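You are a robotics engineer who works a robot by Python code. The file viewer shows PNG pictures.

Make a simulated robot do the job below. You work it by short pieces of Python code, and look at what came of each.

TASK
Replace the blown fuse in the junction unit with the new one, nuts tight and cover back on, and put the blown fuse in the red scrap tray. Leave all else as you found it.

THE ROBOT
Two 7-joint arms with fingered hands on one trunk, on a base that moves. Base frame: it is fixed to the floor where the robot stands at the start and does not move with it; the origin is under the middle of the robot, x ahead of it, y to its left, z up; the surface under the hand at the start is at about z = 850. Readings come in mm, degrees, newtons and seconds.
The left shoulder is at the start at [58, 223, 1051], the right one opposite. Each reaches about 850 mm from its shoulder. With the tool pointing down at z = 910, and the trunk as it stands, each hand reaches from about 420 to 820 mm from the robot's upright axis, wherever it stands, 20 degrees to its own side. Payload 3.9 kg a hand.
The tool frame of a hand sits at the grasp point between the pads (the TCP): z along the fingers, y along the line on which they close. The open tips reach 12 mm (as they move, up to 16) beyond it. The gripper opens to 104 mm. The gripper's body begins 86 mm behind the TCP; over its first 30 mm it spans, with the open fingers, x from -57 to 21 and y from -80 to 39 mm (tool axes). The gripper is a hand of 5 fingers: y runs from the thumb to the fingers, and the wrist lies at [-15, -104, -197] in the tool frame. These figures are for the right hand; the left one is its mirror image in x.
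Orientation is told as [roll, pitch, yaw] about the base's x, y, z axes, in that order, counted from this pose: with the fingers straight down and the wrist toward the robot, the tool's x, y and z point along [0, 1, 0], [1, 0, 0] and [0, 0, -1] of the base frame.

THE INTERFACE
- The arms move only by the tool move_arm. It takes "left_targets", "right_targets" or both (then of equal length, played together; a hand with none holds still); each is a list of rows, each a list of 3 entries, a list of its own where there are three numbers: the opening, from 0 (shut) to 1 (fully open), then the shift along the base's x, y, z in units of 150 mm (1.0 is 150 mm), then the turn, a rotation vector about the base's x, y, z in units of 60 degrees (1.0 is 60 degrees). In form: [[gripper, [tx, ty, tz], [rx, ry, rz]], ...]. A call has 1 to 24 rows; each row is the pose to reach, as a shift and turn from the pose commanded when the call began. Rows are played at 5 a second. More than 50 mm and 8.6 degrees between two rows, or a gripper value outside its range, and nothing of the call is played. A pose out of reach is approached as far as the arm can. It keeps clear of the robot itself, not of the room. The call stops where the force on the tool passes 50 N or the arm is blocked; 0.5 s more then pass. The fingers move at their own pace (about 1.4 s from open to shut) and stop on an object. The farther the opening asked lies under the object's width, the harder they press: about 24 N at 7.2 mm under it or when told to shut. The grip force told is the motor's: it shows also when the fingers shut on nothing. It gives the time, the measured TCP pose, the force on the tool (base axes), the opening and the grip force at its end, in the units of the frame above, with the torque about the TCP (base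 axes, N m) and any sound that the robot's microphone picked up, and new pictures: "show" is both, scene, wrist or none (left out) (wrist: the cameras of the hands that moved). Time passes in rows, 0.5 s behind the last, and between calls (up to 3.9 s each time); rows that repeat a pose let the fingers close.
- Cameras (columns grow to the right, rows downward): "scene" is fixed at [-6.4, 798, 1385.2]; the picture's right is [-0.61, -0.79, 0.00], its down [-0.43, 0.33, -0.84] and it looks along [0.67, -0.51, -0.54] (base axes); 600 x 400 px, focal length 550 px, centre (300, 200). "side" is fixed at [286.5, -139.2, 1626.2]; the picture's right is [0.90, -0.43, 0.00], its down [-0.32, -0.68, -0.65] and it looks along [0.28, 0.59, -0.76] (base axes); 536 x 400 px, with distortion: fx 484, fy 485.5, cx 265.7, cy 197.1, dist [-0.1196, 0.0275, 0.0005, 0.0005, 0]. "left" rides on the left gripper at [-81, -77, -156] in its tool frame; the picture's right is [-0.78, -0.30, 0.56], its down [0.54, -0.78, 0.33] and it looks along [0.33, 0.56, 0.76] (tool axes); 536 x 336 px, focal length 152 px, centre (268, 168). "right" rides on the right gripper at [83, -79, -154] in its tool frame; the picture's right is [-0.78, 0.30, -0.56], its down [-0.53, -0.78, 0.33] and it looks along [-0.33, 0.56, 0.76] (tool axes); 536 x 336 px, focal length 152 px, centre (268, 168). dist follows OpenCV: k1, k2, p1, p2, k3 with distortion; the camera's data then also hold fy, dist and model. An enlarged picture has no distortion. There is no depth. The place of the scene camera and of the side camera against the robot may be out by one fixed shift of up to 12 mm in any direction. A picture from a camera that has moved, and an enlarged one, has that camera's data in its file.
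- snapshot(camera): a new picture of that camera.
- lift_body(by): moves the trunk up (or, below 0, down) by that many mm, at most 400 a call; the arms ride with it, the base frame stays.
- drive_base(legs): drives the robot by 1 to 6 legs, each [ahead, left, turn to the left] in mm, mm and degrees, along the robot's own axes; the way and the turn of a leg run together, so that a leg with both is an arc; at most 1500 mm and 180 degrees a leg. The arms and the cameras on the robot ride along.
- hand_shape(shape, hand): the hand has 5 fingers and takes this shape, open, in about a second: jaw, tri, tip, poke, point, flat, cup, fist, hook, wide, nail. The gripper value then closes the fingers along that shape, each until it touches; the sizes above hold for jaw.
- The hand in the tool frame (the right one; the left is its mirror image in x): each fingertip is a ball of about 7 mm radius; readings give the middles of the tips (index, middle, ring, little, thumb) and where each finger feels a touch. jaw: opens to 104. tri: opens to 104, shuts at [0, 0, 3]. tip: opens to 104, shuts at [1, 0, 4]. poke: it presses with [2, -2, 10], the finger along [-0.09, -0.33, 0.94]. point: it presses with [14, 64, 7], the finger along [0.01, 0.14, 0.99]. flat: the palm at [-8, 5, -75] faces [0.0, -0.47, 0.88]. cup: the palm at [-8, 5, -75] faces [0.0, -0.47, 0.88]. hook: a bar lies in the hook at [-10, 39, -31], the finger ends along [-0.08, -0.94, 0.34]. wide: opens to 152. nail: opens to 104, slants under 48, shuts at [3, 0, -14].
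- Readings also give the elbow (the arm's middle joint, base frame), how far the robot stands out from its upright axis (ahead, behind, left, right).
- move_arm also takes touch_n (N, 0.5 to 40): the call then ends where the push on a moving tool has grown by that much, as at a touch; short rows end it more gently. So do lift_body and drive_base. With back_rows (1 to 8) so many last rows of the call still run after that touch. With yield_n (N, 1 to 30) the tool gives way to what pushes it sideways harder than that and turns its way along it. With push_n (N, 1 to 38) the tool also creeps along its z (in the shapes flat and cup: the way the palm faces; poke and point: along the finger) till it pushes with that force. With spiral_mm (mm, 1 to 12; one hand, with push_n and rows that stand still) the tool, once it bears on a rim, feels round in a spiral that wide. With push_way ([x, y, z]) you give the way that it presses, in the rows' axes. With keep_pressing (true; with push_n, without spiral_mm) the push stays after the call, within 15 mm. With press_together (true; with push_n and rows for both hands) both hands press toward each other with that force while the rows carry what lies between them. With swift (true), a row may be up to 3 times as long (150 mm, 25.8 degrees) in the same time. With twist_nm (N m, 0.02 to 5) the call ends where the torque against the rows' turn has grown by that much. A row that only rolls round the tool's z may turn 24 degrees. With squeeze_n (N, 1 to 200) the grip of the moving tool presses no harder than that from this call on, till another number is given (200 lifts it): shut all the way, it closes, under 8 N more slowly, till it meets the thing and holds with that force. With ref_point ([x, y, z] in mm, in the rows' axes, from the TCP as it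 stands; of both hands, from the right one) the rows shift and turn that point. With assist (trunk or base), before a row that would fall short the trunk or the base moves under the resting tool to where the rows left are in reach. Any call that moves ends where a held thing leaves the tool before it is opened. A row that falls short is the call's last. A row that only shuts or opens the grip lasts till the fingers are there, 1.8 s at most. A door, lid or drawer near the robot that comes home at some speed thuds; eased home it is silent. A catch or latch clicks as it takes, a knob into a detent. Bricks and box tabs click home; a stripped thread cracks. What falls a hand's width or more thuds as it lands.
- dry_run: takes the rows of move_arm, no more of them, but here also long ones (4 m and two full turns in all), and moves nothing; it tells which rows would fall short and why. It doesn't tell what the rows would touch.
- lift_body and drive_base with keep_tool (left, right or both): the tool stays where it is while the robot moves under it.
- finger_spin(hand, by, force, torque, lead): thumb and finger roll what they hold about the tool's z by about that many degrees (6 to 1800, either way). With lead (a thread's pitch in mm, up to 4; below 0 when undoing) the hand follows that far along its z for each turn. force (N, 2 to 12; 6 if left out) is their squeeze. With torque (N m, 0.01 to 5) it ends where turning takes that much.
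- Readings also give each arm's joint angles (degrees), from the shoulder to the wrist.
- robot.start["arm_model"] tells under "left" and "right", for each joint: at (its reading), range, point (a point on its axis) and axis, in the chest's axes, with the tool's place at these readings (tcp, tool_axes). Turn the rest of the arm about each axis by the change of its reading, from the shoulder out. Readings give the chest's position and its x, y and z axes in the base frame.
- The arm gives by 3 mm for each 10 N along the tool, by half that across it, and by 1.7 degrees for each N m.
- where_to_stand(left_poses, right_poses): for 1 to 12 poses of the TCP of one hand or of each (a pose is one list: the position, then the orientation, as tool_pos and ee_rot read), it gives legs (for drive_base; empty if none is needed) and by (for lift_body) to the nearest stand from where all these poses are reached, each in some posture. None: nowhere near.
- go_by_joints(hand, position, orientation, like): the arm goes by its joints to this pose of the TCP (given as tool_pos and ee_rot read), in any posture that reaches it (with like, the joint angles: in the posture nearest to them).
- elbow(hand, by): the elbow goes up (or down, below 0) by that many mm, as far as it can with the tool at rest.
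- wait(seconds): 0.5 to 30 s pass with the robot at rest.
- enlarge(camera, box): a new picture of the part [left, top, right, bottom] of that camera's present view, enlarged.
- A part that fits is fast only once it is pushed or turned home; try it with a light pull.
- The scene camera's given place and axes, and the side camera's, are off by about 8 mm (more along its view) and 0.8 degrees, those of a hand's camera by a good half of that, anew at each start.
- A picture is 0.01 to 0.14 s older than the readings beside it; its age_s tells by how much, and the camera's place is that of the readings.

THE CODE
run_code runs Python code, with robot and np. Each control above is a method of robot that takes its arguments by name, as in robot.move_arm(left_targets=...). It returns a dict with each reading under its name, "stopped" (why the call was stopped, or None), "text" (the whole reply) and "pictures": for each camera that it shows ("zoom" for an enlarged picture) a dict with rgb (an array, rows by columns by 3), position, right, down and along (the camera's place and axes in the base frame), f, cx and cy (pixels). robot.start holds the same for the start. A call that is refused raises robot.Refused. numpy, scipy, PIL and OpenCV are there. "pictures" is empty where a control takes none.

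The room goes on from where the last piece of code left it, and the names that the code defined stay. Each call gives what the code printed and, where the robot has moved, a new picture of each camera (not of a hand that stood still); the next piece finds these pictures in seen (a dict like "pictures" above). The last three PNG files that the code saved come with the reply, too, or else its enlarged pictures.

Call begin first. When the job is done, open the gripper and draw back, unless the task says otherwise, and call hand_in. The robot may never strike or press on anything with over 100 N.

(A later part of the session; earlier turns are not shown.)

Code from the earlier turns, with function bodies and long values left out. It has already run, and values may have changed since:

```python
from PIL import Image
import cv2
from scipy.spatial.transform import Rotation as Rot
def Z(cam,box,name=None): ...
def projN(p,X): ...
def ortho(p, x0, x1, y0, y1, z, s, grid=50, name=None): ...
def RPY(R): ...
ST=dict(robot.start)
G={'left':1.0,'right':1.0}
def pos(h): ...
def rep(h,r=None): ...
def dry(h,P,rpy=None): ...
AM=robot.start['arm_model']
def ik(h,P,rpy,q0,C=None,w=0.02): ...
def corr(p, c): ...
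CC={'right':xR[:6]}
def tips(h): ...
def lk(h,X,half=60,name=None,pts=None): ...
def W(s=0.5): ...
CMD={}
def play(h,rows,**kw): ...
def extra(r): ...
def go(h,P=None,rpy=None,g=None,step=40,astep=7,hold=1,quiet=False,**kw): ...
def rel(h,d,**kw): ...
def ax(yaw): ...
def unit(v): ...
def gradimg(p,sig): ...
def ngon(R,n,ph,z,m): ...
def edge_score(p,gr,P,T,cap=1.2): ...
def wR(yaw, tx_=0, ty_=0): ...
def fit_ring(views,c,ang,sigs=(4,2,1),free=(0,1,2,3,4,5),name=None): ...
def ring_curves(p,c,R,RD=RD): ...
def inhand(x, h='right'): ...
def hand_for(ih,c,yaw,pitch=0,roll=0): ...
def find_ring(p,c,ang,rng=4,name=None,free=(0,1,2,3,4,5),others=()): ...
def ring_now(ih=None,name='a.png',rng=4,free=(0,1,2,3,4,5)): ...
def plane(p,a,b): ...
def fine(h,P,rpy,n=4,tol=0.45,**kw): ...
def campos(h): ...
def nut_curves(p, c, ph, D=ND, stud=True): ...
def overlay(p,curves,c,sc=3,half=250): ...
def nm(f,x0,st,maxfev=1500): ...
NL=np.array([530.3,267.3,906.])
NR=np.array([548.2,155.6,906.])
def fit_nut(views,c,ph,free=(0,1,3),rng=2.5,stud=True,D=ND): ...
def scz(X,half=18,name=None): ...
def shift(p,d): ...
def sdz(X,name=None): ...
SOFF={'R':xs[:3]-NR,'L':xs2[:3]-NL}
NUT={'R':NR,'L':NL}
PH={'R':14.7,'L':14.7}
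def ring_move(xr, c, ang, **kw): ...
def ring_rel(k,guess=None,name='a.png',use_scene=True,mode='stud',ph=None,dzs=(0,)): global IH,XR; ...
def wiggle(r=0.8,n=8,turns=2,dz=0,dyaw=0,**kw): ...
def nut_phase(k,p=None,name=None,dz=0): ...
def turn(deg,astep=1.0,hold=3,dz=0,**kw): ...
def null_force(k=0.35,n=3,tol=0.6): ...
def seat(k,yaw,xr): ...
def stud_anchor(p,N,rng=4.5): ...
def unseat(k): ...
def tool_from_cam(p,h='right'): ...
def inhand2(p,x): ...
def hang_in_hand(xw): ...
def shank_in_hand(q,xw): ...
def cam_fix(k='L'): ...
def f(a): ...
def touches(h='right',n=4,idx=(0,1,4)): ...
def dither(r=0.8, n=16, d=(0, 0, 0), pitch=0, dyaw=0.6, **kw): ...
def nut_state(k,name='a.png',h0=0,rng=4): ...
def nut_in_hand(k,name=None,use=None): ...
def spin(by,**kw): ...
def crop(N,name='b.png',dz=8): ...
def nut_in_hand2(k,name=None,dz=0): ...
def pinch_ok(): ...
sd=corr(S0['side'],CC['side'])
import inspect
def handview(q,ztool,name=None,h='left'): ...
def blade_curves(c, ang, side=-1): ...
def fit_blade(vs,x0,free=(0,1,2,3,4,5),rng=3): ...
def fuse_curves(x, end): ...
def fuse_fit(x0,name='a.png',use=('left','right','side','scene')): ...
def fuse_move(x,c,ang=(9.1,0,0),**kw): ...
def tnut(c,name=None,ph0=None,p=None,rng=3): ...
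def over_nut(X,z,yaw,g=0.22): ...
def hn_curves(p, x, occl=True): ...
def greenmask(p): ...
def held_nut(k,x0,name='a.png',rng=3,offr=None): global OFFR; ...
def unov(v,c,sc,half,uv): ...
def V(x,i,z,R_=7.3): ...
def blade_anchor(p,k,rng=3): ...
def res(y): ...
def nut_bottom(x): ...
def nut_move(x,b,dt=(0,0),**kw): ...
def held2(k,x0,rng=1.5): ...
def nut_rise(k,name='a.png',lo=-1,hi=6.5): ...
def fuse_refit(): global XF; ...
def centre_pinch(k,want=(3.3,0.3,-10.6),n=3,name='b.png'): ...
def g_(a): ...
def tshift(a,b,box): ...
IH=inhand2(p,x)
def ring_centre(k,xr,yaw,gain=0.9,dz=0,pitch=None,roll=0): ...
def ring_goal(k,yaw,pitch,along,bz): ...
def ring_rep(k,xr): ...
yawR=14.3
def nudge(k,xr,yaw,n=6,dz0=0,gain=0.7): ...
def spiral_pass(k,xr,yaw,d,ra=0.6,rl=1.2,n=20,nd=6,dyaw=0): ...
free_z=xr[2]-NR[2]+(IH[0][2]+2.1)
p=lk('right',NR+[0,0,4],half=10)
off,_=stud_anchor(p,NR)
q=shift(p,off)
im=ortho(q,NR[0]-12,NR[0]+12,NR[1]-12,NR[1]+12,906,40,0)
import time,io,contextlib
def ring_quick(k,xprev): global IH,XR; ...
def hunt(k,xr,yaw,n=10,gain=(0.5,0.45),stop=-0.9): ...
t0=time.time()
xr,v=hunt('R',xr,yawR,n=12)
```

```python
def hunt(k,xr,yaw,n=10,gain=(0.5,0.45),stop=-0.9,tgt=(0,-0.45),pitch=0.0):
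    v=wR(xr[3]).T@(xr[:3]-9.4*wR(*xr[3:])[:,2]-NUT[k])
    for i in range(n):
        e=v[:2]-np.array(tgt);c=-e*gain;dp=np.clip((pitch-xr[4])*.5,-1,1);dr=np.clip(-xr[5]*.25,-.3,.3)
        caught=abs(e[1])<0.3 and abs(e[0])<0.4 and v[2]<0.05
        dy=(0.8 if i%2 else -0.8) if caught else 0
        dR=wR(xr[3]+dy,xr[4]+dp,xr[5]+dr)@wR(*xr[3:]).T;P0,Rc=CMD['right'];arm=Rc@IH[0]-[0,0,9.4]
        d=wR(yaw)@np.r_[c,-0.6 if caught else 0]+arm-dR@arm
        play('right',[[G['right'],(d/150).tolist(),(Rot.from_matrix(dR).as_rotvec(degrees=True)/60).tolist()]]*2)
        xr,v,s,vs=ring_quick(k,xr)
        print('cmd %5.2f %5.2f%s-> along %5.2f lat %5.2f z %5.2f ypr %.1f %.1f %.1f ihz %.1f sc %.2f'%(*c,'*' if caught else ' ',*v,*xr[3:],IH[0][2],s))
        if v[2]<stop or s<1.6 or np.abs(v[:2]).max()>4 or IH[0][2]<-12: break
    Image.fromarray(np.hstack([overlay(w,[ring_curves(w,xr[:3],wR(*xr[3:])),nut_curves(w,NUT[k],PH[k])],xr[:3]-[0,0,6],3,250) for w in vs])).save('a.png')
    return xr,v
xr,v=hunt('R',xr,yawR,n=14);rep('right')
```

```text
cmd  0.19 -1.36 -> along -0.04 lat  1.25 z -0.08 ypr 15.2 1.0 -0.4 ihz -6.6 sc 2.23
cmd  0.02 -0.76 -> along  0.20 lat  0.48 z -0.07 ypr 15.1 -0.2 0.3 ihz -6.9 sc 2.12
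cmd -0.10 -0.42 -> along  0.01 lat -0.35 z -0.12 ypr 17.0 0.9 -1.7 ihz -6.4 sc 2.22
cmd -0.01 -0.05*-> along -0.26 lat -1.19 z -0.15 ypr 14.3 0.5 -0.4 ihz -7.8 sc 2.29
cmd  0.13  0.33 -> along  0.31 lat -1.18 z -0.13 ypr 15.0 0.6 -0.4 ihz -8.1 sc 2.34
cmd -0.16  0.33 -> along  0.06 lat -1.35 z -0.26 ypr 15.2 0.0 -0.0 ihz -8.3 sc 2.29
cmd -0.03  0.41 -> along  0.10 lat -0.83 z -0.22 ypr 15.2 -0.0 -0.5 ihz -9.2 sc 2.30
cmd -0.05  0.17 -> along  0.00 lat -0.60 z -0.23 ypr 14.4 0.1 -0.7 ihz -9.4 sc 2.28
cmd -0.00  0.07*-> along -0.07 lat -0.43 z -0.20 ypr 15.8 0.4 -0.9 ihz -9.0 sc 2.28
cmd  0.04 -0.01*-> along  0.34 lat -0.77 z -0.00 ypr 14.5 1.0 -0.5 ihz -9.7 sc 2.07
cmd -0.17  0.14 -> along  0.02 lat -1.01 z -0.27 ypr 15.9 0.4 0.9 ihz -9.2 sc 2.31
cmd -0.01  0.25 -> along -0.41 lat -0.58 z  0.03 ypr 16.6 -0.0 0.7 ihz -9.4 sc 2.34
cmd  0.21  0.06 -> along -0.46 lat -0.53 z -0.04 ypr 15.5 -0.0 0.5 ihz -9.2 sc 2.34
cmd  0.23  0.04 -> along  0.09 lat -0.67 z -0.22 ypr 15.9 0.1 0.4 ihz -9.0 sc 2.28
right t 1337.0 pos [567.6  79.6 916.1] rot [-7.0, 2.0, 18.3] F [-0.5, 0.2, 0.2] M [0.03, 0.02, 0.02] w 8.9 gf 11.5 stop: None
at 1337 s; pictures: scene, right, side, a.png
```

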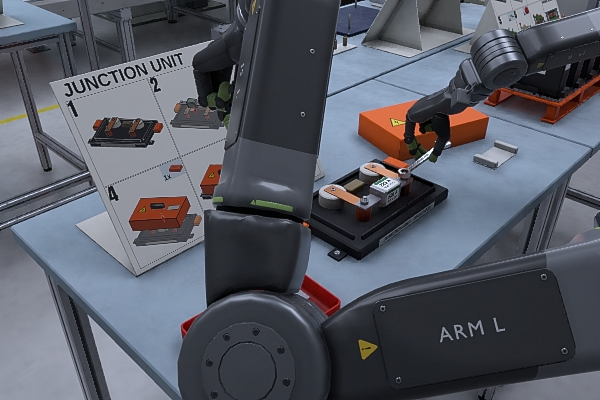

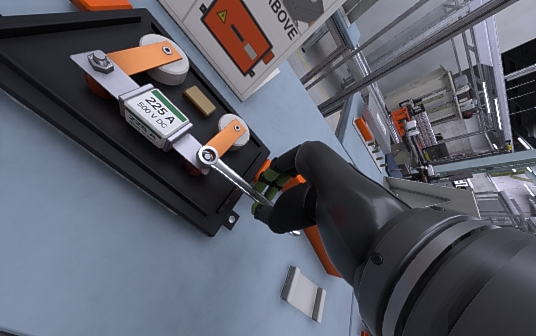

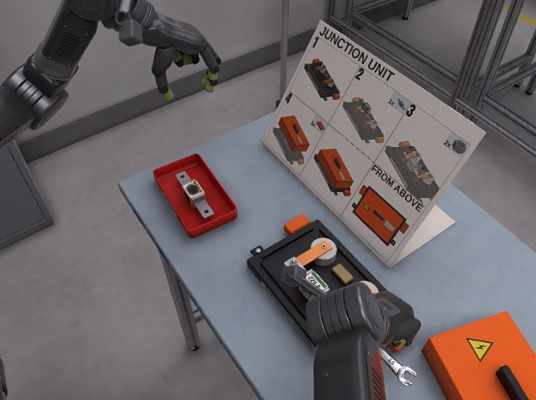

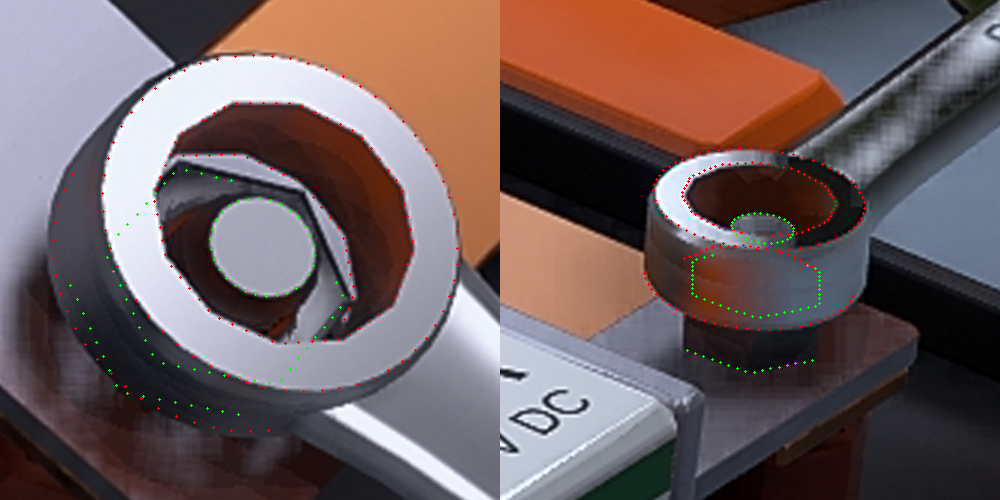

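```python
def hunt(k,xr,yaw,n=10,gain=(0.5,0.6),stop=-0.9,tgt=(0,0),pitch=0.0,zc=-0.35):
    v=wR(xr[3]).T@(xr[:3]-9.4*wR(*xr[3:])[:,2]-NUT[k])
    for i in range(n):
        e=v[:2]-np.array(tgt);c=-e*gain;dp=np.clip((pitch-xr[4])*.4,-1,1);dr=np.clip(-xr[5]*.2,-.3,.3)
        caught=abs(e[1])<0.25 and abs(e[0])<0.25
        dy=np.clip((yaw-xr[3])*.25,-.4,.4)
        dR=wR(xr[3]+dy,xr[4]+dp,xr[5]+dr)@wR(*xr[3:]).T;P0,Rc=CMD['right'];arm=Rc@IH[0]-[0,0,9.4]
        d=wR(yaw)@np.r_[c,-0.4 if caught else 0]+arm-dR@arm
        play('right',[[G['right'],(d/150).tolist(),(Rot.from_matrix(dR).as_rotvec(degrees=True)/60).tolist()]]*2)
        xr,v,s,vs=ring_quick(k,xr)
        print('cmd %5.2f %5.2f%s-> along %5.2f lat %5.2f z %5.2f ypr %.1f %.1f %.1f ihz %.1f sc %.2f'%(*c,'*' if caught else ' ',*v,*xr[3:],IH[0][2],s))
        if v[2]<stop or s<1.6 or np.abs(v[:2]).max()>4 or IH[0][2]<-12.5: break
    Image.fromarray(np.hstack([overlay(w,[ring_curves(w,xr[:3],wR(*xr[3:])),nut_curves(w,NUT[k],PH[k])],xr[:3]-[0,0,6],3,250) for w in vs])).save('a.png')
    return xr,v
xr,v=hunt('R',xr,yawR,n=14);rep('right')
```

```text
cmd -0.05  0.40 -> along  0.19 lat -0.74 z -0.22 ypr 13.9 0.1 0.1 ihz -9.0 sc 2.35
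cmd -0.10  0.45 -> along  0.08 lat -0.55 z -0.14 ypr 14.2 0.3 -0.1 ihz -9.2 sc 2.35
cmd -0.04  0.33 -> along -0.55 lat -0.34 z -0.29 ypr 14.8 0.1 -0.2 ihz -9.3 sc 2.33
cmd  0.27  0.21 -> along -0.05 lat -0.24 z -0.09 ypr 15.0 0.2 -0.3 ihz -9.7 sc 2.30
cmd  0.02  0.15*-> along  0.52 lat  1.96 z  0.36 ypr 15.2 -0.4 0.1 ihz -11.4 sc 1.73
cmd -0.26 -1.18 -> along -0.80 lat  2.53 z -0.20 ypr 15.2 -0.2 1.2 ihz -9.4 sc 2.06
cmd  0.40 -1.52 -> along  0.20 lat  1.23 z  0.20 ypr 16.1 0.4 2.0 ihz -10.3 sc 2.14
cmd -0.10 -0.74 -> along  1.71 lat -0.10 z  0.08 ypr 16.7 1.1 0.8 ihz -10.1 sc 2.21
cmd -0.86  0.06 -> along  0.64 lat -0.36 z -0.13 ypr 17.6 1.2 0.5 ihz -10.0 sc 2.19
cmd -0.32  0.21 -> along -0.36 lat -0.99 z -0.23 ypr 15.4 -0.8 -0.9 ihz -9.5 sc 2.19
cmd  0.18  0.59 -> along  0.04 lat -0.37 z -0.20 ypr 15.9 -0.3 -0.3 ihz -10.2 sc 2.23
cmd -0.02  0.22 -> along -0.71 lat -0.35 z -0.12 ypr 13.9 -0.1 -0.5 ihz -9.9 sc 2.26
cmd  0.35  0.21 -> along -0.70 lat -0.36 z -0.12 ypr 13.5 0.0 -0.5 ihz -10.0 sc 2.26
cmd  0.35  0.22 -> along  0.39 lat -2.43 z -0.28 ypr 11.7 0.5 -0.3 ihz -10.6 sc 1.98
right t 1344.5 pos [565.   77.  915.6] rot [-7.8, 1.2, 15.6] F [0.0, -0.4, -0.5] M [0.01, -0.03, 0.0] w 7.9 gf 11.2 stop: None
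at 1345 s; pictures: scene, side, a.png
```

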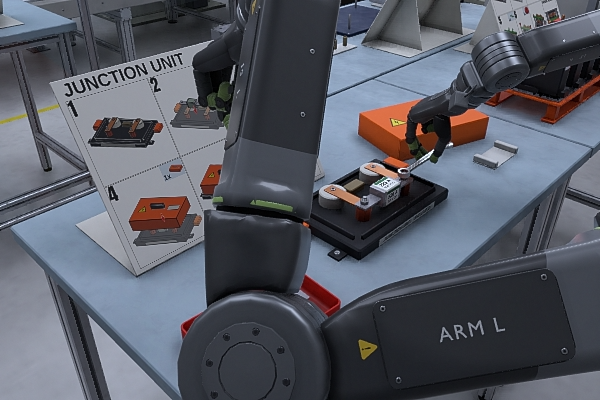

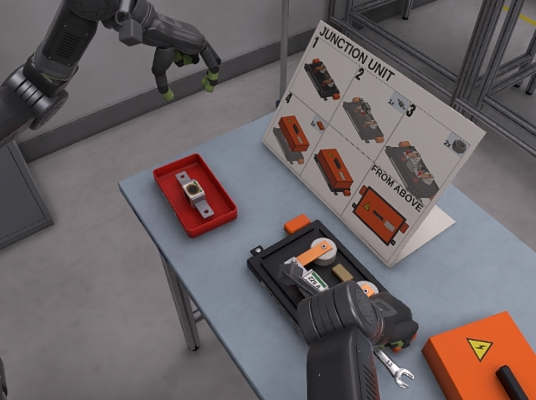

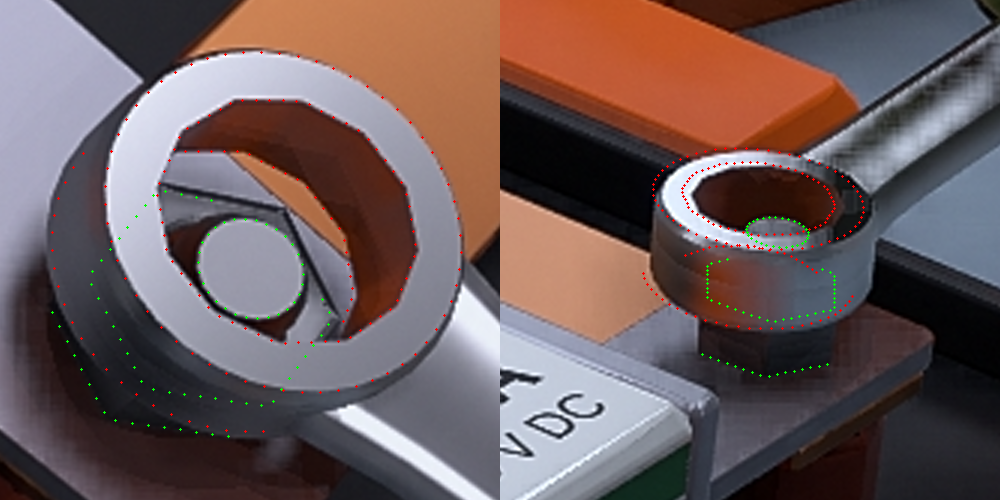

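```python
def rstep(k,xr,c=(0,0,0),dang=(0,0,0),n=2,show=True):
    dR=wR(*(xr[3:]+np.array(dang)))@wR(*xr[3:]).T;P0,Rc=CMD['right'];arm=Rc@IH[0]-9.4*wR(*xr[3:])[:,2]
    d=wR(xr[3])@np.array(c,float)+arm-dR@arm
    r=go('right',P0+d,dR@Rc,step=1.5,astep=1.2,hold=n,quiet=True);F=r.get('right_mean force',r['right_wrist_force'])
    x0=xr.copy();x0[3:]+=dang;bot=xr[:3]-9.4*wR(*xr[3:])[:,2];x0[:3]=bot+9.4*wR(*x0[3:])[:,2]
    xr,v,s,vs=ring_quick(k,x0)
    print('cmd %5.2f %5.2f %5.2f -> along %5.2f lat %5.2f z %5.2f ypr %.1f %.1f %.1f ihz %.1f sc %.2f'%(*c,*v,*xr[3:],IH[0][2],s),'F',(wR(xr[3]).T@F).round(1))
    if show: Image.fromarray(np.hstack([overlay(w,[ring_curves(w,xr[:3],wR(*xr[3:])),nut_curves(w,NUT[k],PH[k])],xr[:3]-[0,0,6],3,250) for w in vs])).save('a.png')
    return xr,v
W();xr,v,s,vs=ring_quick('R',xr);print(v,xr)
xr,v=rstep('R',xr,(-1.5-v[0],-v[1]*.6,0),(14.3-xr[3],5-xr[4],0))
xr,v=rstep('R',xr,(-1.5-v[0],-v[1]*.6,-0.5),((14.3-xr[3])*.5,10-xr[4],-xr[5]*.5))
xr,v=rstep('R',xr,((-1.2-v[0])*.7,-v[1]*.6,0),((14.3-xr[3])*.5,0,0))
```

```text
[ 0.6 -3.  -0.2] [551.1 156.7 915.2  11.3   0.2   0.1]
cmd -2.08  1.80  0.00 -> along -1.57 lat -1.86 z -0.16 ypr 15.5 4.6 -0.2 ihz -10.3 sc 2.02 F [-0.1  0.2 -0.9]
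cmd  0.07  1.12 -0.50 -> along -1.62 lat -0.53 z -0.51 ypr 14.0 10.0 -0.2 ihz -9.2 sc 1.75 F [ 0.1 -0.1 -0.7]
cmd  0.29  0.32  0.00 -> along -0.98 lat -0.30 z -0.06 ypr 12.6 10.8 0.5 ihz -10.2 sc 1.78 F [ 0.1 -0.2 -0.8]
at 1349 s; pictures: scene, right, side, a.png
```

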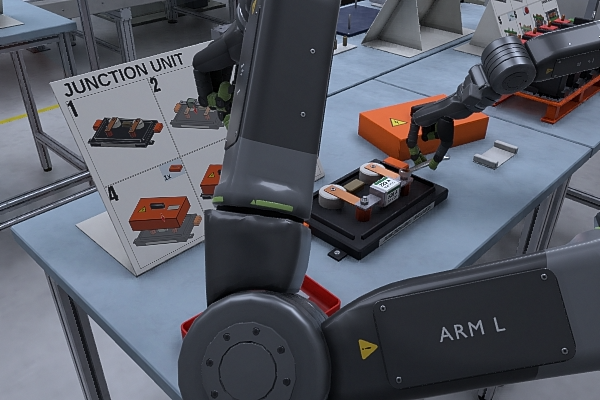

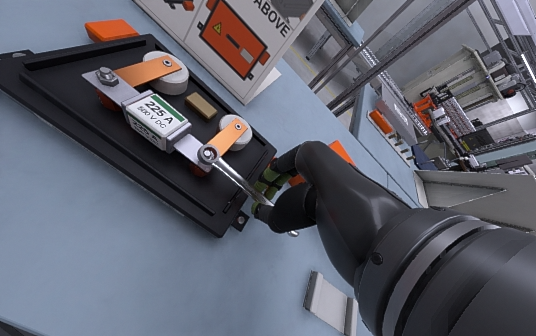

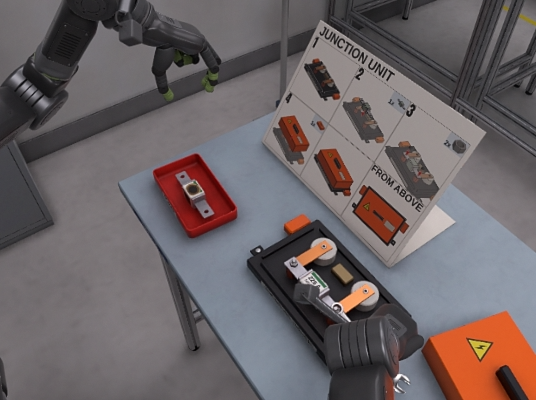

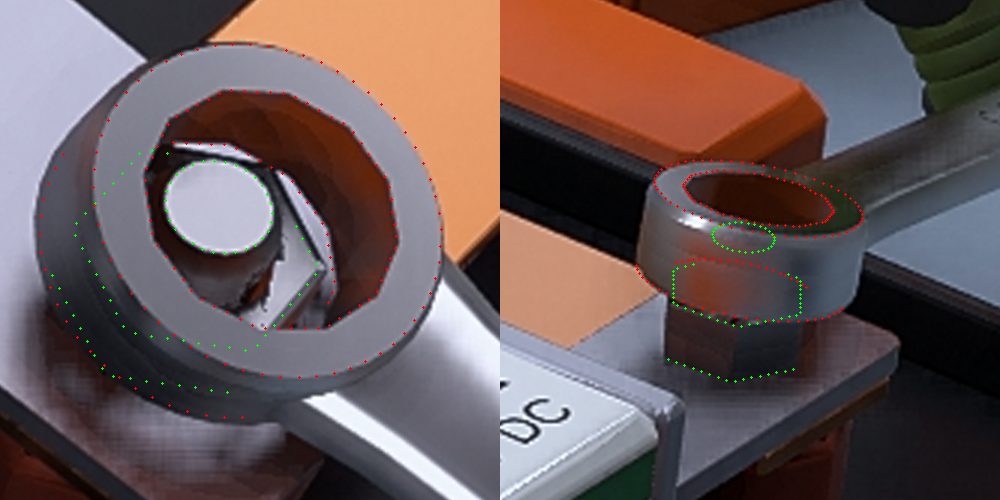

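```python
for i in range(4):
    xr,v=rstep('R',xr,(0.5,-v[1]*.5,-0.3),((14.3-xr[3])*.3,0,0))
    if v[2]>0.6 or v[0]>0.7: break
```

```text
cmd  0.50  0.15 -0.30 -> along -1.61 lat  1.73 z  0.44 ypr 14.6 11.0 1.7 ihz -10.5 sc 1.66 F [-0.  -0.4 -0.4]
cmd  0.50 -0.86 -0.30 -> along -1.64 lat  0.92 z  0.29 ypr 15.9 10.5 0.6 ihz -11.5 sc 1.62 F [ 0.1 -0.3 -0.6]
cmd  0.50 -0.46 -0.30 -> along  0.10 lat  1.50 z  1.36 ypr 16.8 11.0 2.3 ihz -12.4 sc 1.67 F [-0.1 -0.3 -0.5]
at 1351 s; pictures: scene, side, a.png
```

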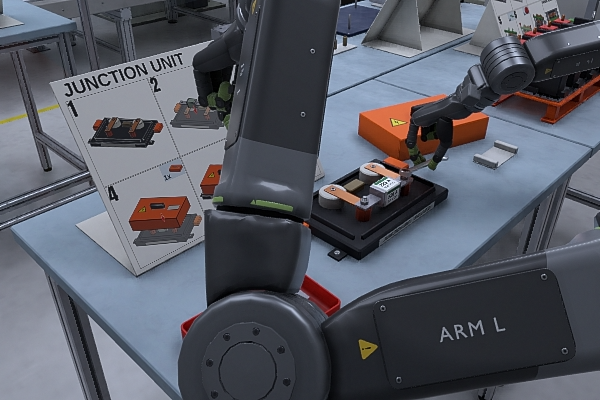

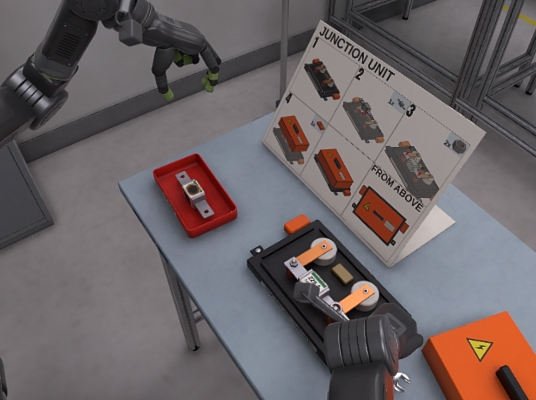

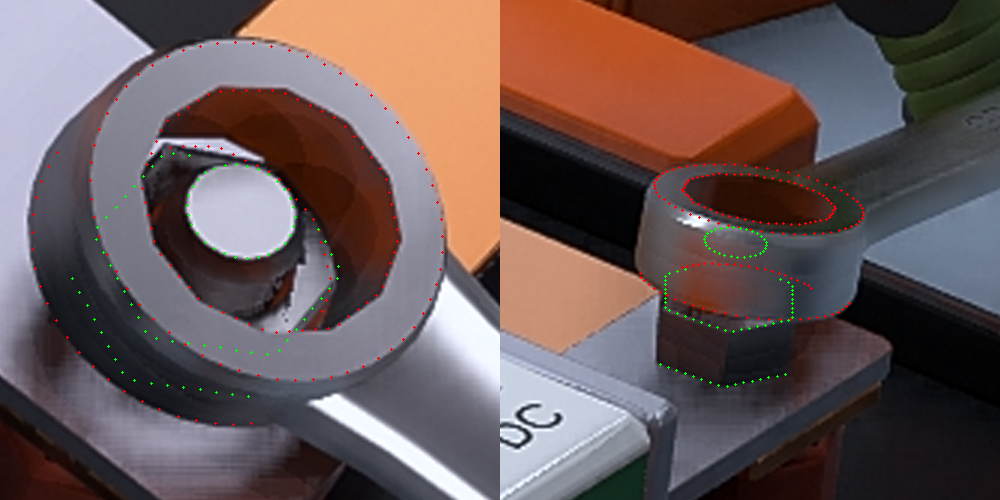

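```python
ring_move(xr,xr[:3]+[0,0,14],[yawR,4,0],quiet=True,step=2,astep=2)
xr=ring_rel('R',name=None,mode='nut',dzs=(0,-3,-6))
P,R=hand_for(IH,NR+[20,-40,40],10);go('right',P,R,step=10,astep=3,quiet=True);W(1)
x,p=ring_now(IH,None);IH=inhand2(p,x);rep('right');touches(n=1)
print({k:ST[k] for k in ST if 'joint' in k and 'right' in k})
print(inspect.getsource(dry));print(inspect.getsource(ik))
tail=x[:3]-155*wR(*x[3:])[:,0]
s=scz(tail,name='a.png');sd=sdz(tail,'b.png')
ortho(sd,tail[0]-30,tail[0]+30,tail[1]-30,tail[1]+30,tail[2]-2,12,10,'c.png');print(tail)
```

```text
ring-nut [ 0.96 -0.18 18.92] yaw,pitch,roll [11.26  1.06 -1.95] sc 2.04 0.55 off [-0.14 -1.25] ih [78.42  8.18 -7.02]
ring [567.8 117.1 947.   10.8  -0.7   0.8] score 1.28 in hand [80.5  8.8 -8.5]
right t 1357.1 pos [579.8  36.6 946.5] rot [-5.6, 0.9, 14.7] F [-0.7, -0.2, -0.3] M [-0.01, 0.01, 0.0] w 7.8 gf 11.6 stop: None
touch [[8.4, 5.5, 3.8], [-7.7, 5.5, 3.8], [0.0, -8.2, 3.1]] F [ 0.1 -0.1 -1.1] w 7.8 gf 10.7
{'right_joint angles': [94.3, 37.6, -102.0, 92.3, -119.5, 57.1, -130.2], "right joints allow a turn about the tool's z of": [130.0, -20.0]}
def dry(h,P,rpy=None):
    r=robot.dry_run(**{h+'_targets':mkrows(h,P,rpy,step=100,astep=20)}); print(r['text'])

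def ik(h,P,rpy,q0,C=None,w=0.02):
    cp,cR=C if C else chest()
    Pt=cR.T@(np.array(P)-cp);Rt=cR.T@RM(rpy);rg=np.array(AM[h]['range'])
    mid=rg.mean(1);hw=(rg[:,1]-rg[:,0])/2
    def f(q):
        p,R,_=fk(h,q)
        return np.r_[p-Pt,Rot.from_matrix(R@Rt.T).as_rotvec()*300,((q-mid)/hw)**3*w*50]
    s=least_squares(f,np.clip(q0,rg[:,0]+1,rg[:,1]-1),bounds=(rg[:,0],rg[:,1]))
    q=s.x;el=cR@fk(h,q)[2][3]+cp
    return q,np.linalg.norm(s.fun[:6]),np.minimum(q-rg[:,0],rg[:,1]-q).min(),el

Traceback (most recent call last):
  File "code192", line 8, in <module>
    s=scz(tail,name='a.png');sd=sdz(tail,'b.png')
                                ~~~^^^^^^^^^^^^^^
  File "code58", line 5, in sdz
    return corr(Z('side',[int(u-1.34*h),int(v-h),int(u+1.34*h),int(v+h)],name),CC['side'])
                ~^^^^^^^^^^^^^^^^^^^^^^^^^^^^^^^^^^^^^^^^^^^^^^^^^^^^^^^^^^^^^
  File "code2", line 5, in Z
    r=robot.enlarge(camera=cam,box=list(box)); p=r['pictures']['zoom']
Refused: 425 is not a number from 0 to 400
at 1358 s; pictures: scene, right, side, a.png
```

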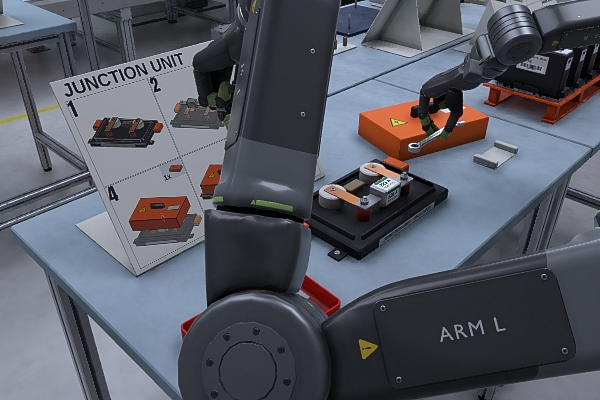

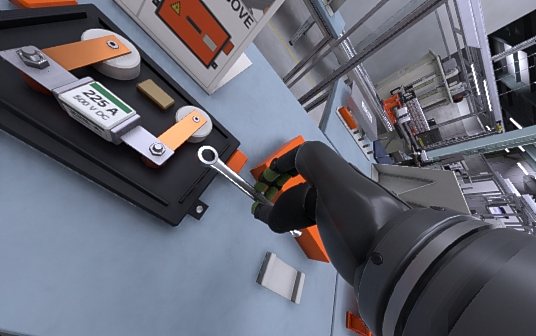

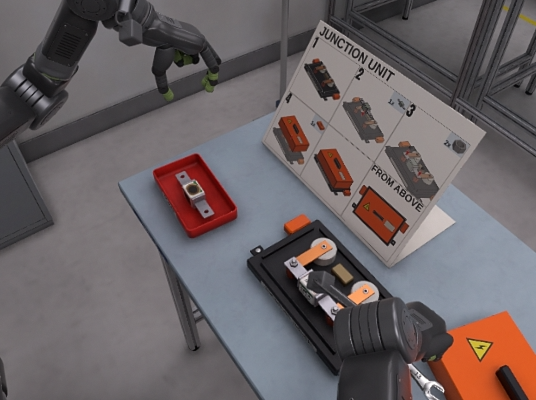

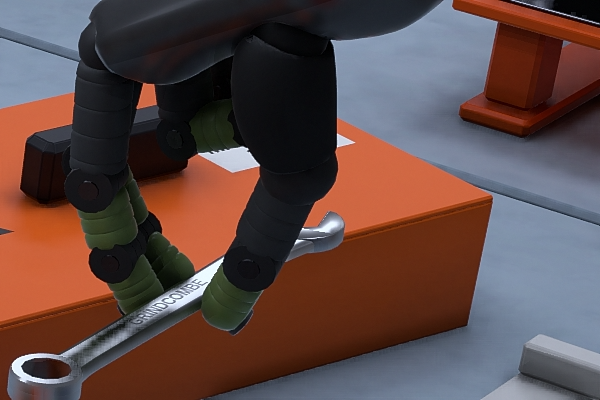

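```python
sd=corr(Z('side',[390,345,464,400],'b.png'),CC['side'])
ortho(sd,tail[0]-30,tail[0]+30,tail[1]-30,tail[1]+40,tail[2]-1.5,12,10,'c.png');print(tail,x)
print(AM['right']['range'])
q0=np.array(ST['right_joint angles'])
for k,yaws,arm in(('L',range(-80,91,20),-75),('R',range(40,181,15),-75)):
    q=q0.copy()
    print(k)
    for yaw in yaws:
        P=NUT[k]-arm*ax(yaw)[0]+[0,0,0]
        best=None
        for qi in(q,q0):
            r_=ik('right',P,[0,0,yaw],qi)
            if best is None or r_[1]<best[1]-0.5: best=r_
        q=best[0];print(yaw,P.round(),'err %.1f margin %.0f'%(best[1],best[2]),q.round(),best[3].round())
```

```text
[596.8 -35.1 949. ] [567.8 117.1 947.   10.8  -0.7   0.8]
[[-66.0, 170.0], [-23.0, 147.0], [-147.0, 147.0], [2.0, 144.0], [-164.0, 164.0], [-115.0, 115.0], [-172.0, 172.0]]
L
-80 [604. 280. 906.] err 58.5 margin 0 [  83.  -23.  -90.   26. -126.  100.  -53.] [ 308.  116. 1146.]
-60 [595. 305. 906.] err 40.7 margin 0 [  82.  -23.  -90.   31. -132.   95.  -66.] [ 307.  116. 1142.]
-40 [579. 325. 906.] err 16.3 margin 0 [  81.  -23.  -90.   36. -136.   89.  -79.] [ 306.  116. 1137.]
-20 [556. 338. 906.] err 0.0 margin 4 [  87.  -19. -103.   48. -123.   79.  -85.] [ 320.   94. 1163.]
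0 [530. 342. 906.] err 0.0 margin 13 [  89.  -10. -104.   66. -125.   71.  -93.] [ 336.   46. 1172.]
20 [505. 338. 906.] err 0.0 margin 21 [  89.   -2. -103.   78. -126.   62. -106.] [ 344.    1. 1174.]
40 [482. 325. 906.] err 0.0 margin 28 [  89.    5. -103.   86. -122.   51. -125.] [ 345.  -41. 1175.]
60 [465. 305. 906.] err 0.0 margin 19 [  92.   11. -106.   88. -106.   39. -153.] [ 343.  -72. 1187.]
80 [456. 280. 906.] err 33.9 margin 0 [ 102.   11. -121.   94.  -90.   23. -172.] [ 339.  -78. 1243.]
R
40 [500. 213. 906.] err 0.0 margin 39 [  90.   23. -104.   96. -120.   47. -133.] [ 327. -140. 1179.]
55 [487. 199. 906.] err 0.0 margin 15 [  92.   27. -107.   96. -105.   38. -157.] [ 319. -160. 1190.]
70 [478. 181. 906.] err 24.7 margin 0 [ 105.   24. -126.  100.  -90.   22. -172.] [ 317. -150. 1253.]
85 [473. 162. 906.] err 30.3 margin 0 [ 115.   15. -147.   92. -164.  -21. -100.] [ 318. -105. 1302.]
100 [474. 143. 906.] err 53.8 margin 0 [ 112.   16. -147.   85. -164.  -34. -113.] [ 322. -110. 1287.]
115 [480. 124. 906.] err 84.1 margin 0 [ 108.   15. -147.   76. -164.  -49. -123.] [ 329. -104. 1268.]
130 [491. 107. 906.] err 117.1 margin 0 [ 102.   11. -147.   59. -164.  -69. -130.] [ 339.  -84. 1237.]
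145 [505.  94. 906.] err 140.1 margin 0 [  81.   -1. -147.    2. -164. -112. -132.] [ 337.  -15. 1117.]
160 [523.  85. 906.] err 173.8 margin 0 [  82.   -1. -147.    2. -164. -115. -141.] [ 338.  -13. 1121.]
175 [542.  81. 906.] err 216.7 margin 0 [  84.   -1. -147.    5. -164. -115. -150.] [ 340.  -13. 1132.]
at 1358 s; pictures: b.png, c.png
```

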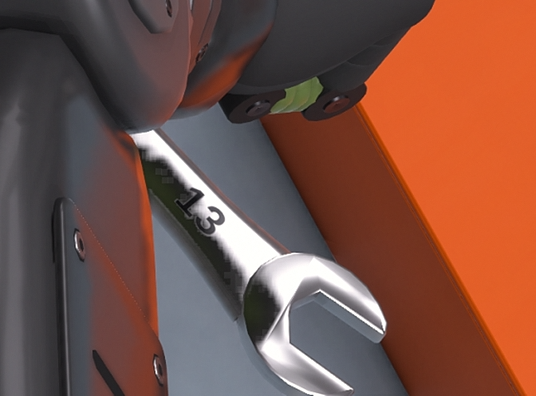

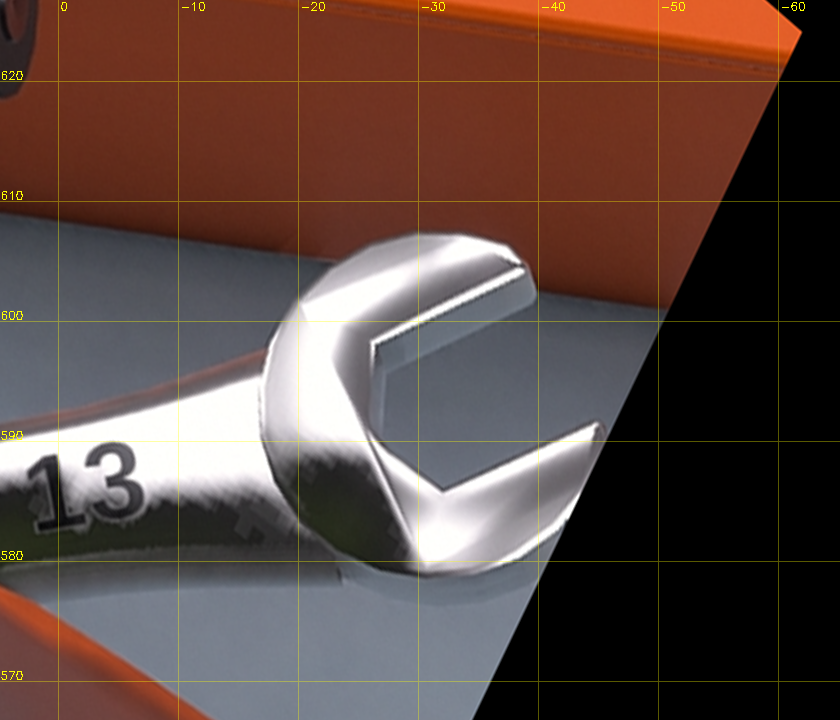

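```python
JL=151.9
def jaw_of(x):
    # jaw seat centre (mid plane) and jaw heading from a ring pose
    R=wR(*x[3:]);return x[:3]+R@[-JL,0,-4.7],x[3]-75
def hand_for_jaw(ih,c,yaw,pitch=0,roll=0):
    R=wR(yaw,pitch,roll);return hand_for(ih,np.array(c)-R@[-JL,0,-4.7],yaw,pitch,roll)
def jdir(yaw): a=np.radians(yaw-75);return np.array([np.cos(a),np.sin(a),0])
go('left',[420,600,1150],[0,0,0],step=25);print(ST['left_elbow'])
# in-hand yaw from ring place and pinch centre
def fix_ih(ih):
    c,R=ih;a=np.array(c)+R@[0,0,-4.7]-[0,-1.2,4.0];a/=np.linalg.norm(a)
    z=R[:,2]-a*(a@R[:,2]);z/=np.linalg.norm(z);return c,np.c_[a,np.cross(z,a),z]
print(IH[0],IH[1][:,0],fix_ih(IH)[1][:,0])
yawL=35.8
rel('right',[0,0,25],step=10,quiet=True)
P,R=hand_for_jaw(IH,NL-17*jdir(yawL)+[0,0,60],yawL)
print(P,RPY(R))
go('right',P,R,step=20,astep=3);W();print(ST['right_joint angles'])
P,R=hand_for_jaw(IH,NL-17*jdir(yawL)+[0,0,20],yawL)
go('right',P,R,step=8,astep=3,touch_n=3);W()
x,p=ring_now(IH,None);IH=inhand2(p,x);J,jy=jaw_of(x);print(J-NL,jy)
lk('right',J,half=30,name='a.png');scz(NL+[0,0,8],name='b.png');sdz(NL+[0,0,8],'c.png');
```

```text
left t 1359.2 pos [ 420.6  601.2 1149. ] rot [-0.1, -0.1, -0.2] F [-0.4, 0.0, -0.2] M [0.01, 0.0, 0.01] w 52.4 gf 0.1 stop: None
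   > right_touch: [[9.5, 6.4, 4.3], [-7.2, 4.3, 3.9], -, -, [0.5, -8.6, 3.4]]
[114.2, 724.6, 1147.8]
[80.3  7.5 -7.5] [ 1.   0.1 -0.1] [ 1.   0.1 -0.1]
[474.1 334.4 970. ] [-4.8  0.1 39.7]
right t 1363.8 pos [474.1 334.8 970. ] rot [-5.0, 0.2, 39.9] F [-0.4, 0.6, -1.3] M [0.0, 0.0, 0.01] w 9.2 gf 10.7 stop: None
   > right_touch: [[10.9, 6.1, 2.3], [-8.9, 4.7, 4.4], -, -, [-0.7, -7.2, 3.3]]
[95.8, 3.2, -98.7, 89.0, -118.6, 61.0, -125.4]
right t 1366.3 pos [474.  334.5 930.6] rot [-5.0, 0.2, 39.9] F [-0.4, 0.6, -1.1] M [-0.01, 0.03, -0.04] w 9.4 gf 11.1 stop: None
   > right_touch: [[10.1, 5.5, 3.8], [-7.8, 4.1, 3.4], -, -, [0.0, -9.1, 3.0]]
ring [427.4 399.6 935.   35.9   1.7  -2.3] score 1.16 in hand [ 79.    5.9 -11.2]
[-13.8   9.6  19.8] -39.05833691819116
at 1367 s; pictures: scene, right, left, side, a.png, b.png, c.png
```

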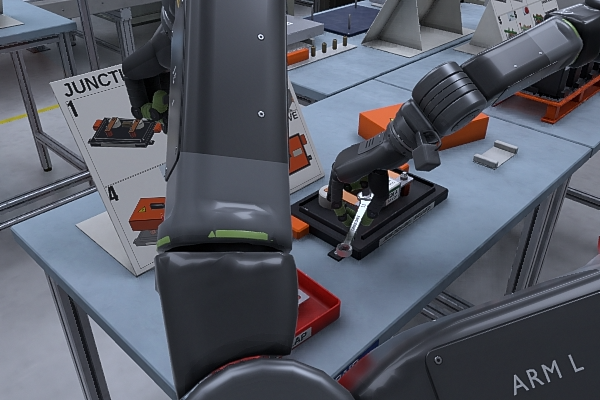

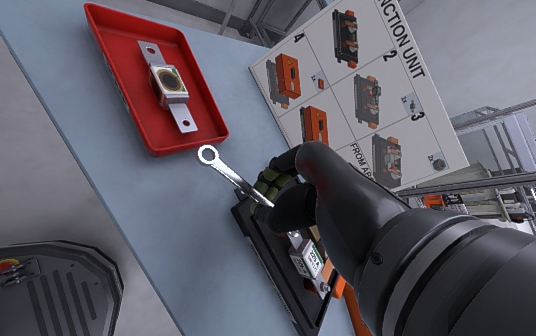

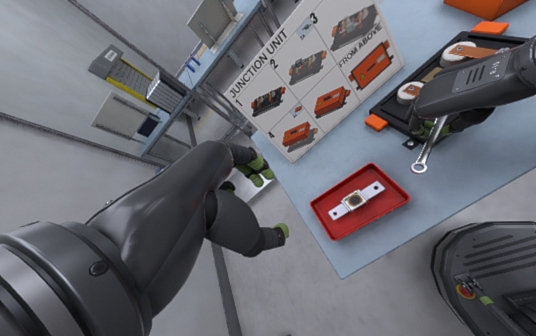

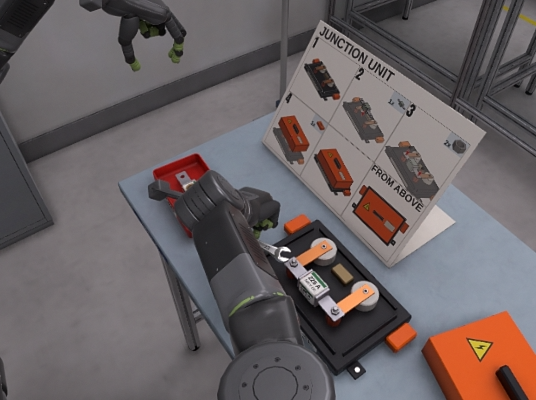

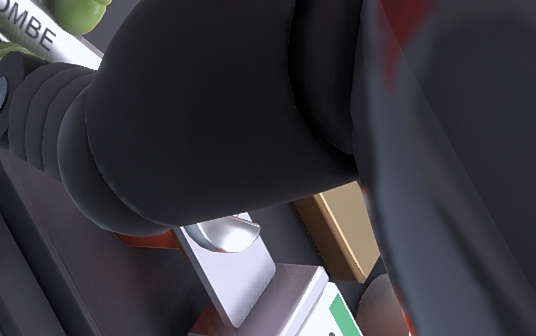

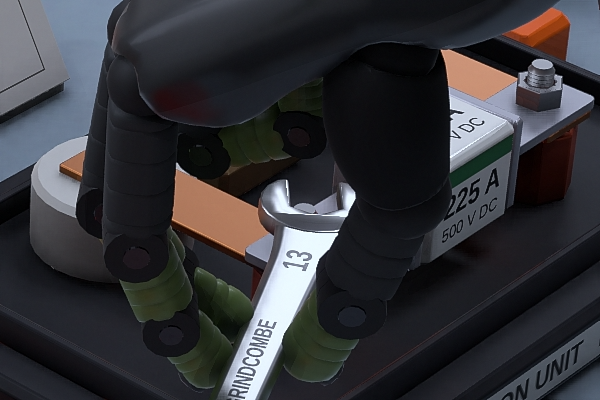

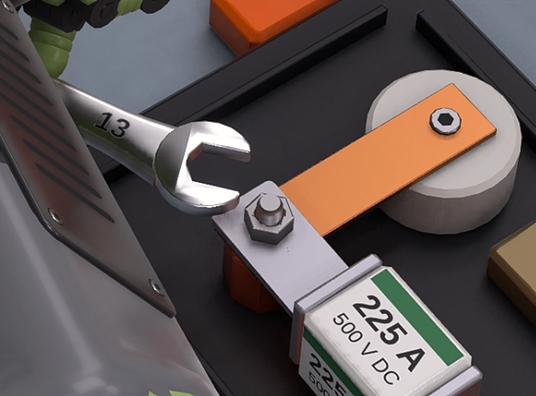

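```python
def seg(a,b,n):
    a=np.array(a,float);b=np.array(b,float);t=(np.arange(n)+.5)/n
    return a+(b-a)*t[:,None],np.tile(unit(b-a),(n,1))
def jaw_curves(p,x):
    # x: seat centre (mid plane), wrench yaw, pitch, roll
    R=wR(*x[3:])@Rot.from_euler('z',195,degrees=True).as_matrix();h=2.8;out=[]
    pts=[(10,6.68),(-3.8,6.68),(-7.7,0),(-3.8,-6.68),(10,-6.68)]
    cam=R.T@(p['position']-x[:3])
    for a,b in zip(pts[:-1],pts[1:]):
        n=14 if a[0]==10 or b[0]==10 else 8
        P,T=seg(a+(h,),b+(h,),n);out.append((P,T,np.ones(n)))
    a=np.radians(np.r_[np.arange(48,136,6),np.arange(-48,-160,-6)])
    P=np.c_[-1.5+14.1*np.cos(a),14.1*np.sin(a),np.zeros(len(a))];T=np.c_[-np.sin(a),np.cos(a),0*a]
    facing=(np.cos(a)*cam[0]+np.sin(a)*cam[1])>0
    P[:,2]=np.where(facing,-h+.6,h-.6);out.append((P,T,np.full(len(a),.8)))
    P,T,w=[np.concatenate(z) for z in zip(*out)]
    return x[:3]+P@R.T,T@R.T,w
SIDEOFF={}
for k in 'LR':
    v_=sdz(NUT[k]+[0,0,8]);xx,s=fit_nut([v_],NUT[k],PH[k],rng=3);SIDEOFF[k]=xx[:3]-NUT[k];print(k,xx,s,SIDEOFF[k])
def jaw_fit(k,x0,use=('side','scene'),name='a.png',rng=4,zr=(-4,-2,0,2,4),free=(0,1,2,3)):
    N=NUT[k];vs=[]
    if 'side' in use: vs.append(shift(sdz(N+[0,0,8]),SIDEOFF[k]))
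    if 'scene' in use: vs.append(shift(scz(N+[0,0,8]),SOFF[k]))
    x=np.array(x0,float);free=list(free)
    for sig in(2.0,1.0):
        grs=[gradimg(v,sig) for v in vs]
        def sc(x):
            t=0
            for v,g in zip(vs,grs):
                P,T,w=jaw_curves(v,x);t+=(edge_score(v,g,P,T)*w).sum()/w.sum()
            return t
        if sig>1.5:
            cs=[jaw_curves(v,x) for v in vs];g=np.arange(-rng,rng+.1,1.)
            ds=sorted((np.array([a,b,c]) for a in g for b in g for c in zr),key=lambda d:sum((edge_score(v,gr,P+d,T)*w).sum()/w.sum() for v,gr,(P,T,w) in zip(vs,grs,cs)))[-3:]
            c=[x+np.r_[d,0,0,0] for d in ds]
        else: c=[x]
        best=None
        for y0 in c:
            def f(y):
                z=y0.copy();z[free]=y;return -sc(z)
            r=nm(f,y0[free],np.array([.5,.5,.5,1,1,1])[free],400)
            if best is None or r.fun<best[0]: z=y0.copy();z[free]=r.x;best=(r.fun,z)
        x=best[1]
    d=x[:3]-N;j=jdir(x[3]);v=np.array([d@j,d@np.cross([0,0,1],j),d[2]])
    print('jaw-nut along %.2f lat %.2f z %.2f  yaw %.1f sc %.2f'%(*v,x[3],-best[0]/len(vs)))
    if name: Image.fromarray(np.hstack([overlay(w_,[jaw_curves(w_,x),nut_curves(w_,N,PH[k])],(x[:3]+N)/2,3,280) for w_ in vs])).save(name)
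    return x,v
XJ,v=jaw_fit('L',np.r_[J,35.9,1,-1])
```

```text
L [529.9 267.3 906.   21.6] 0.9728717927656046 [-0.4  0.   0. ]
R [548.  156.2 906.   13.8] 1.0868459119121674 [-0.2  0.6  0. ]
jaw-nut along -18.70 lat -1.53 z 17.70  yaw 31.8 sc 0.97
at 1367 s; pictures: a.png
```

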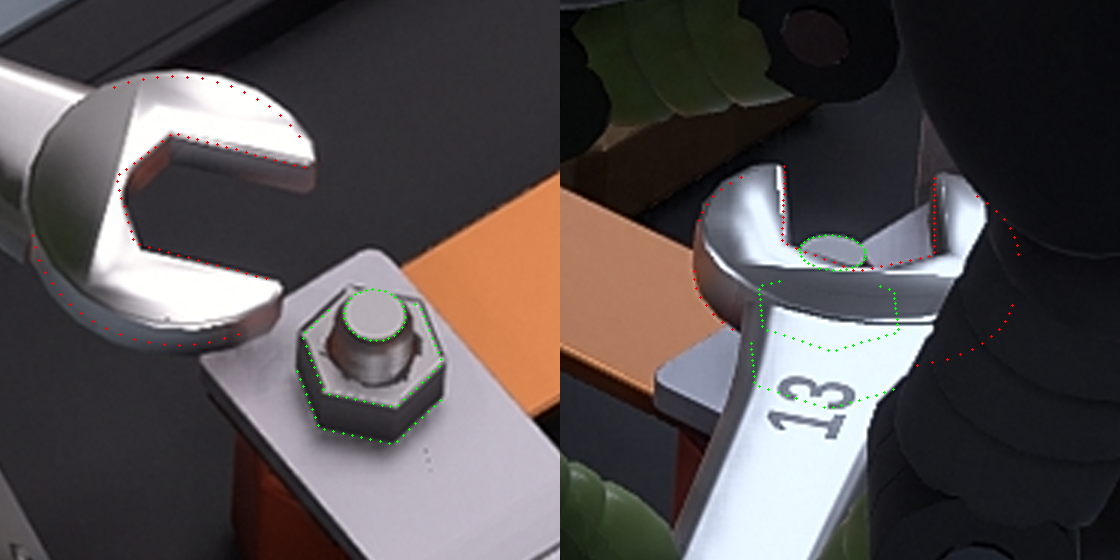

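```python
v_=shift(sdz(NL+[0,0,8]),SIDEOFF['L'])
def ortho_dir(p,c,ang,half,s,name=None,grid=5):
    # picture with heading 'ang' to the right
    n=int(2*half*s);a=np.radians(ang);e1=np.array([np.cos(a),np.sin(a),0]);e2=np.array([-np.sin(a),np.cos(a),0])
    t=(np.arange(n)+.5)/s-half;P=c+t[None,:,None]*e1-t[:,None,None]*e2
    u,v=projN(p,P);im=np.ascontiguousarray(cv2.remap(p['rgb'],u.astype('f4'),v.astype('f4'),cv2.INTER_CUBIC))
    for y in(-6.6,6.6): r=int((half-y)*s);im[r,::4]=(255,0,0)
    im[::4,n//2]=(255,255,0)
    if name: Image.fromarray(im).save(name)
    return im
Image.fromarray(np.hstack([ortho_dir(v_,XJ[:3]+[0,0,2.8],-39.2,18,14),ortho_dir(v_,NL,-39.2,18,14)])).save('a.png')
s_=shift(scz(NL+[0,0,8]),SOFF['L']);ortho_dir(s_,XJ[:3]+[0,0,2.8],-39.2,18,14,'b.png');
```

```text
at 1367 s; pictures: a.png, b.png
```

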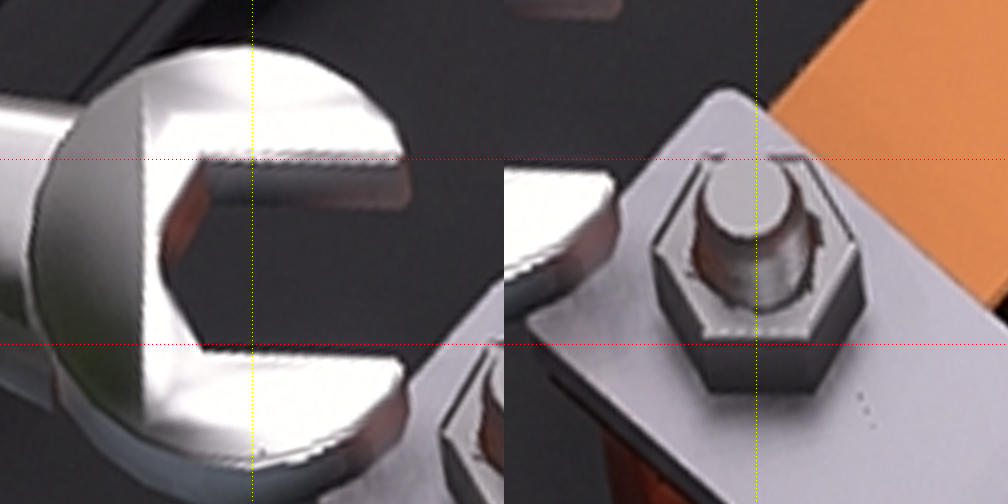

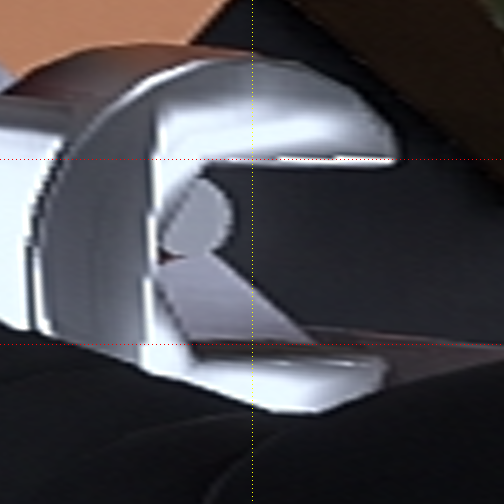

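```python
def jaw_step(xj,c=(0,0,0),dyaw=0,dpitch=0,droll=0,**kw):
    # shift in jaw axes (along, lateral, up) and turn about the jaw's seat centre
    j=jdir(xj[3]);l=np.cross([0,0,1],j);dR=wR(xj[3]+dyaw,xj[4]+dpitch,xj[5]+droll)@wR(*xj[3:]).T
    P0,Rc=CMD['right'];arm=xj[:3]-pos('right');d=c[0]*j+c[1]*l+np.array([0,0,c[2]])
    kw.setdefault('step',2.5);kw.setdefault('astep',1);kw.setdefault('hold',3);kw.setdefault('quiet',True)
    p0=pos('right').copy();r=go('right',P0+d+arm-dR@arm,dR@Rc,**kw);F=np.array(r.get('right_mean force',r['right_wrist_force']));W()
    print('F along %.1f lat %.1f z %.1f'%(F@j,F@l,F[2]),'TCP',pos('right'),'w',ST['right_grip_width'])
    return np.r_[xj[:3]+(pos('right')-p0)+dR@arm-arm,xj[3]+dyaw,xj[4]+dpitch,xj[5]+droll]
XJ[3]=34.6;XJ[4]=2.3
xg=jaw_step(XJ,(1.2,1.5,-13),dyaw=1.2,droll=1.0,touch_n=2)
XJ,v=jaw_fit('L',xg,free=(0,1,2),name='b.png')
xg=jaw_step(XJ,((-17.5-v[0])*.8,-v[1]*.7,-5.0-v[2]),touch_n=2,step=1.5)
xg[2]=max(xg[2],NL[2]-3.2)
XJ,v=jaw_fit('L',xg,free=(0,1,2))
```

```text
F along 0.2 lat -0.3 z -1.2 TCP [474.6 334.3 917.5] w 7.6
jaw-nut along -16.93 lat 1.83 z 6.16  yaw 35.8 sc 1.07
F along 0.6 lat 0.0 z -0.7 TCP [473.2 333.3 904.7] w 8.1
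jaw-nut along -17.47 lat 1.33 z -3.57  yaw 35.8 sc 0.98
at 1372 s; pictures: scene, right, side, b.png, a.png
```

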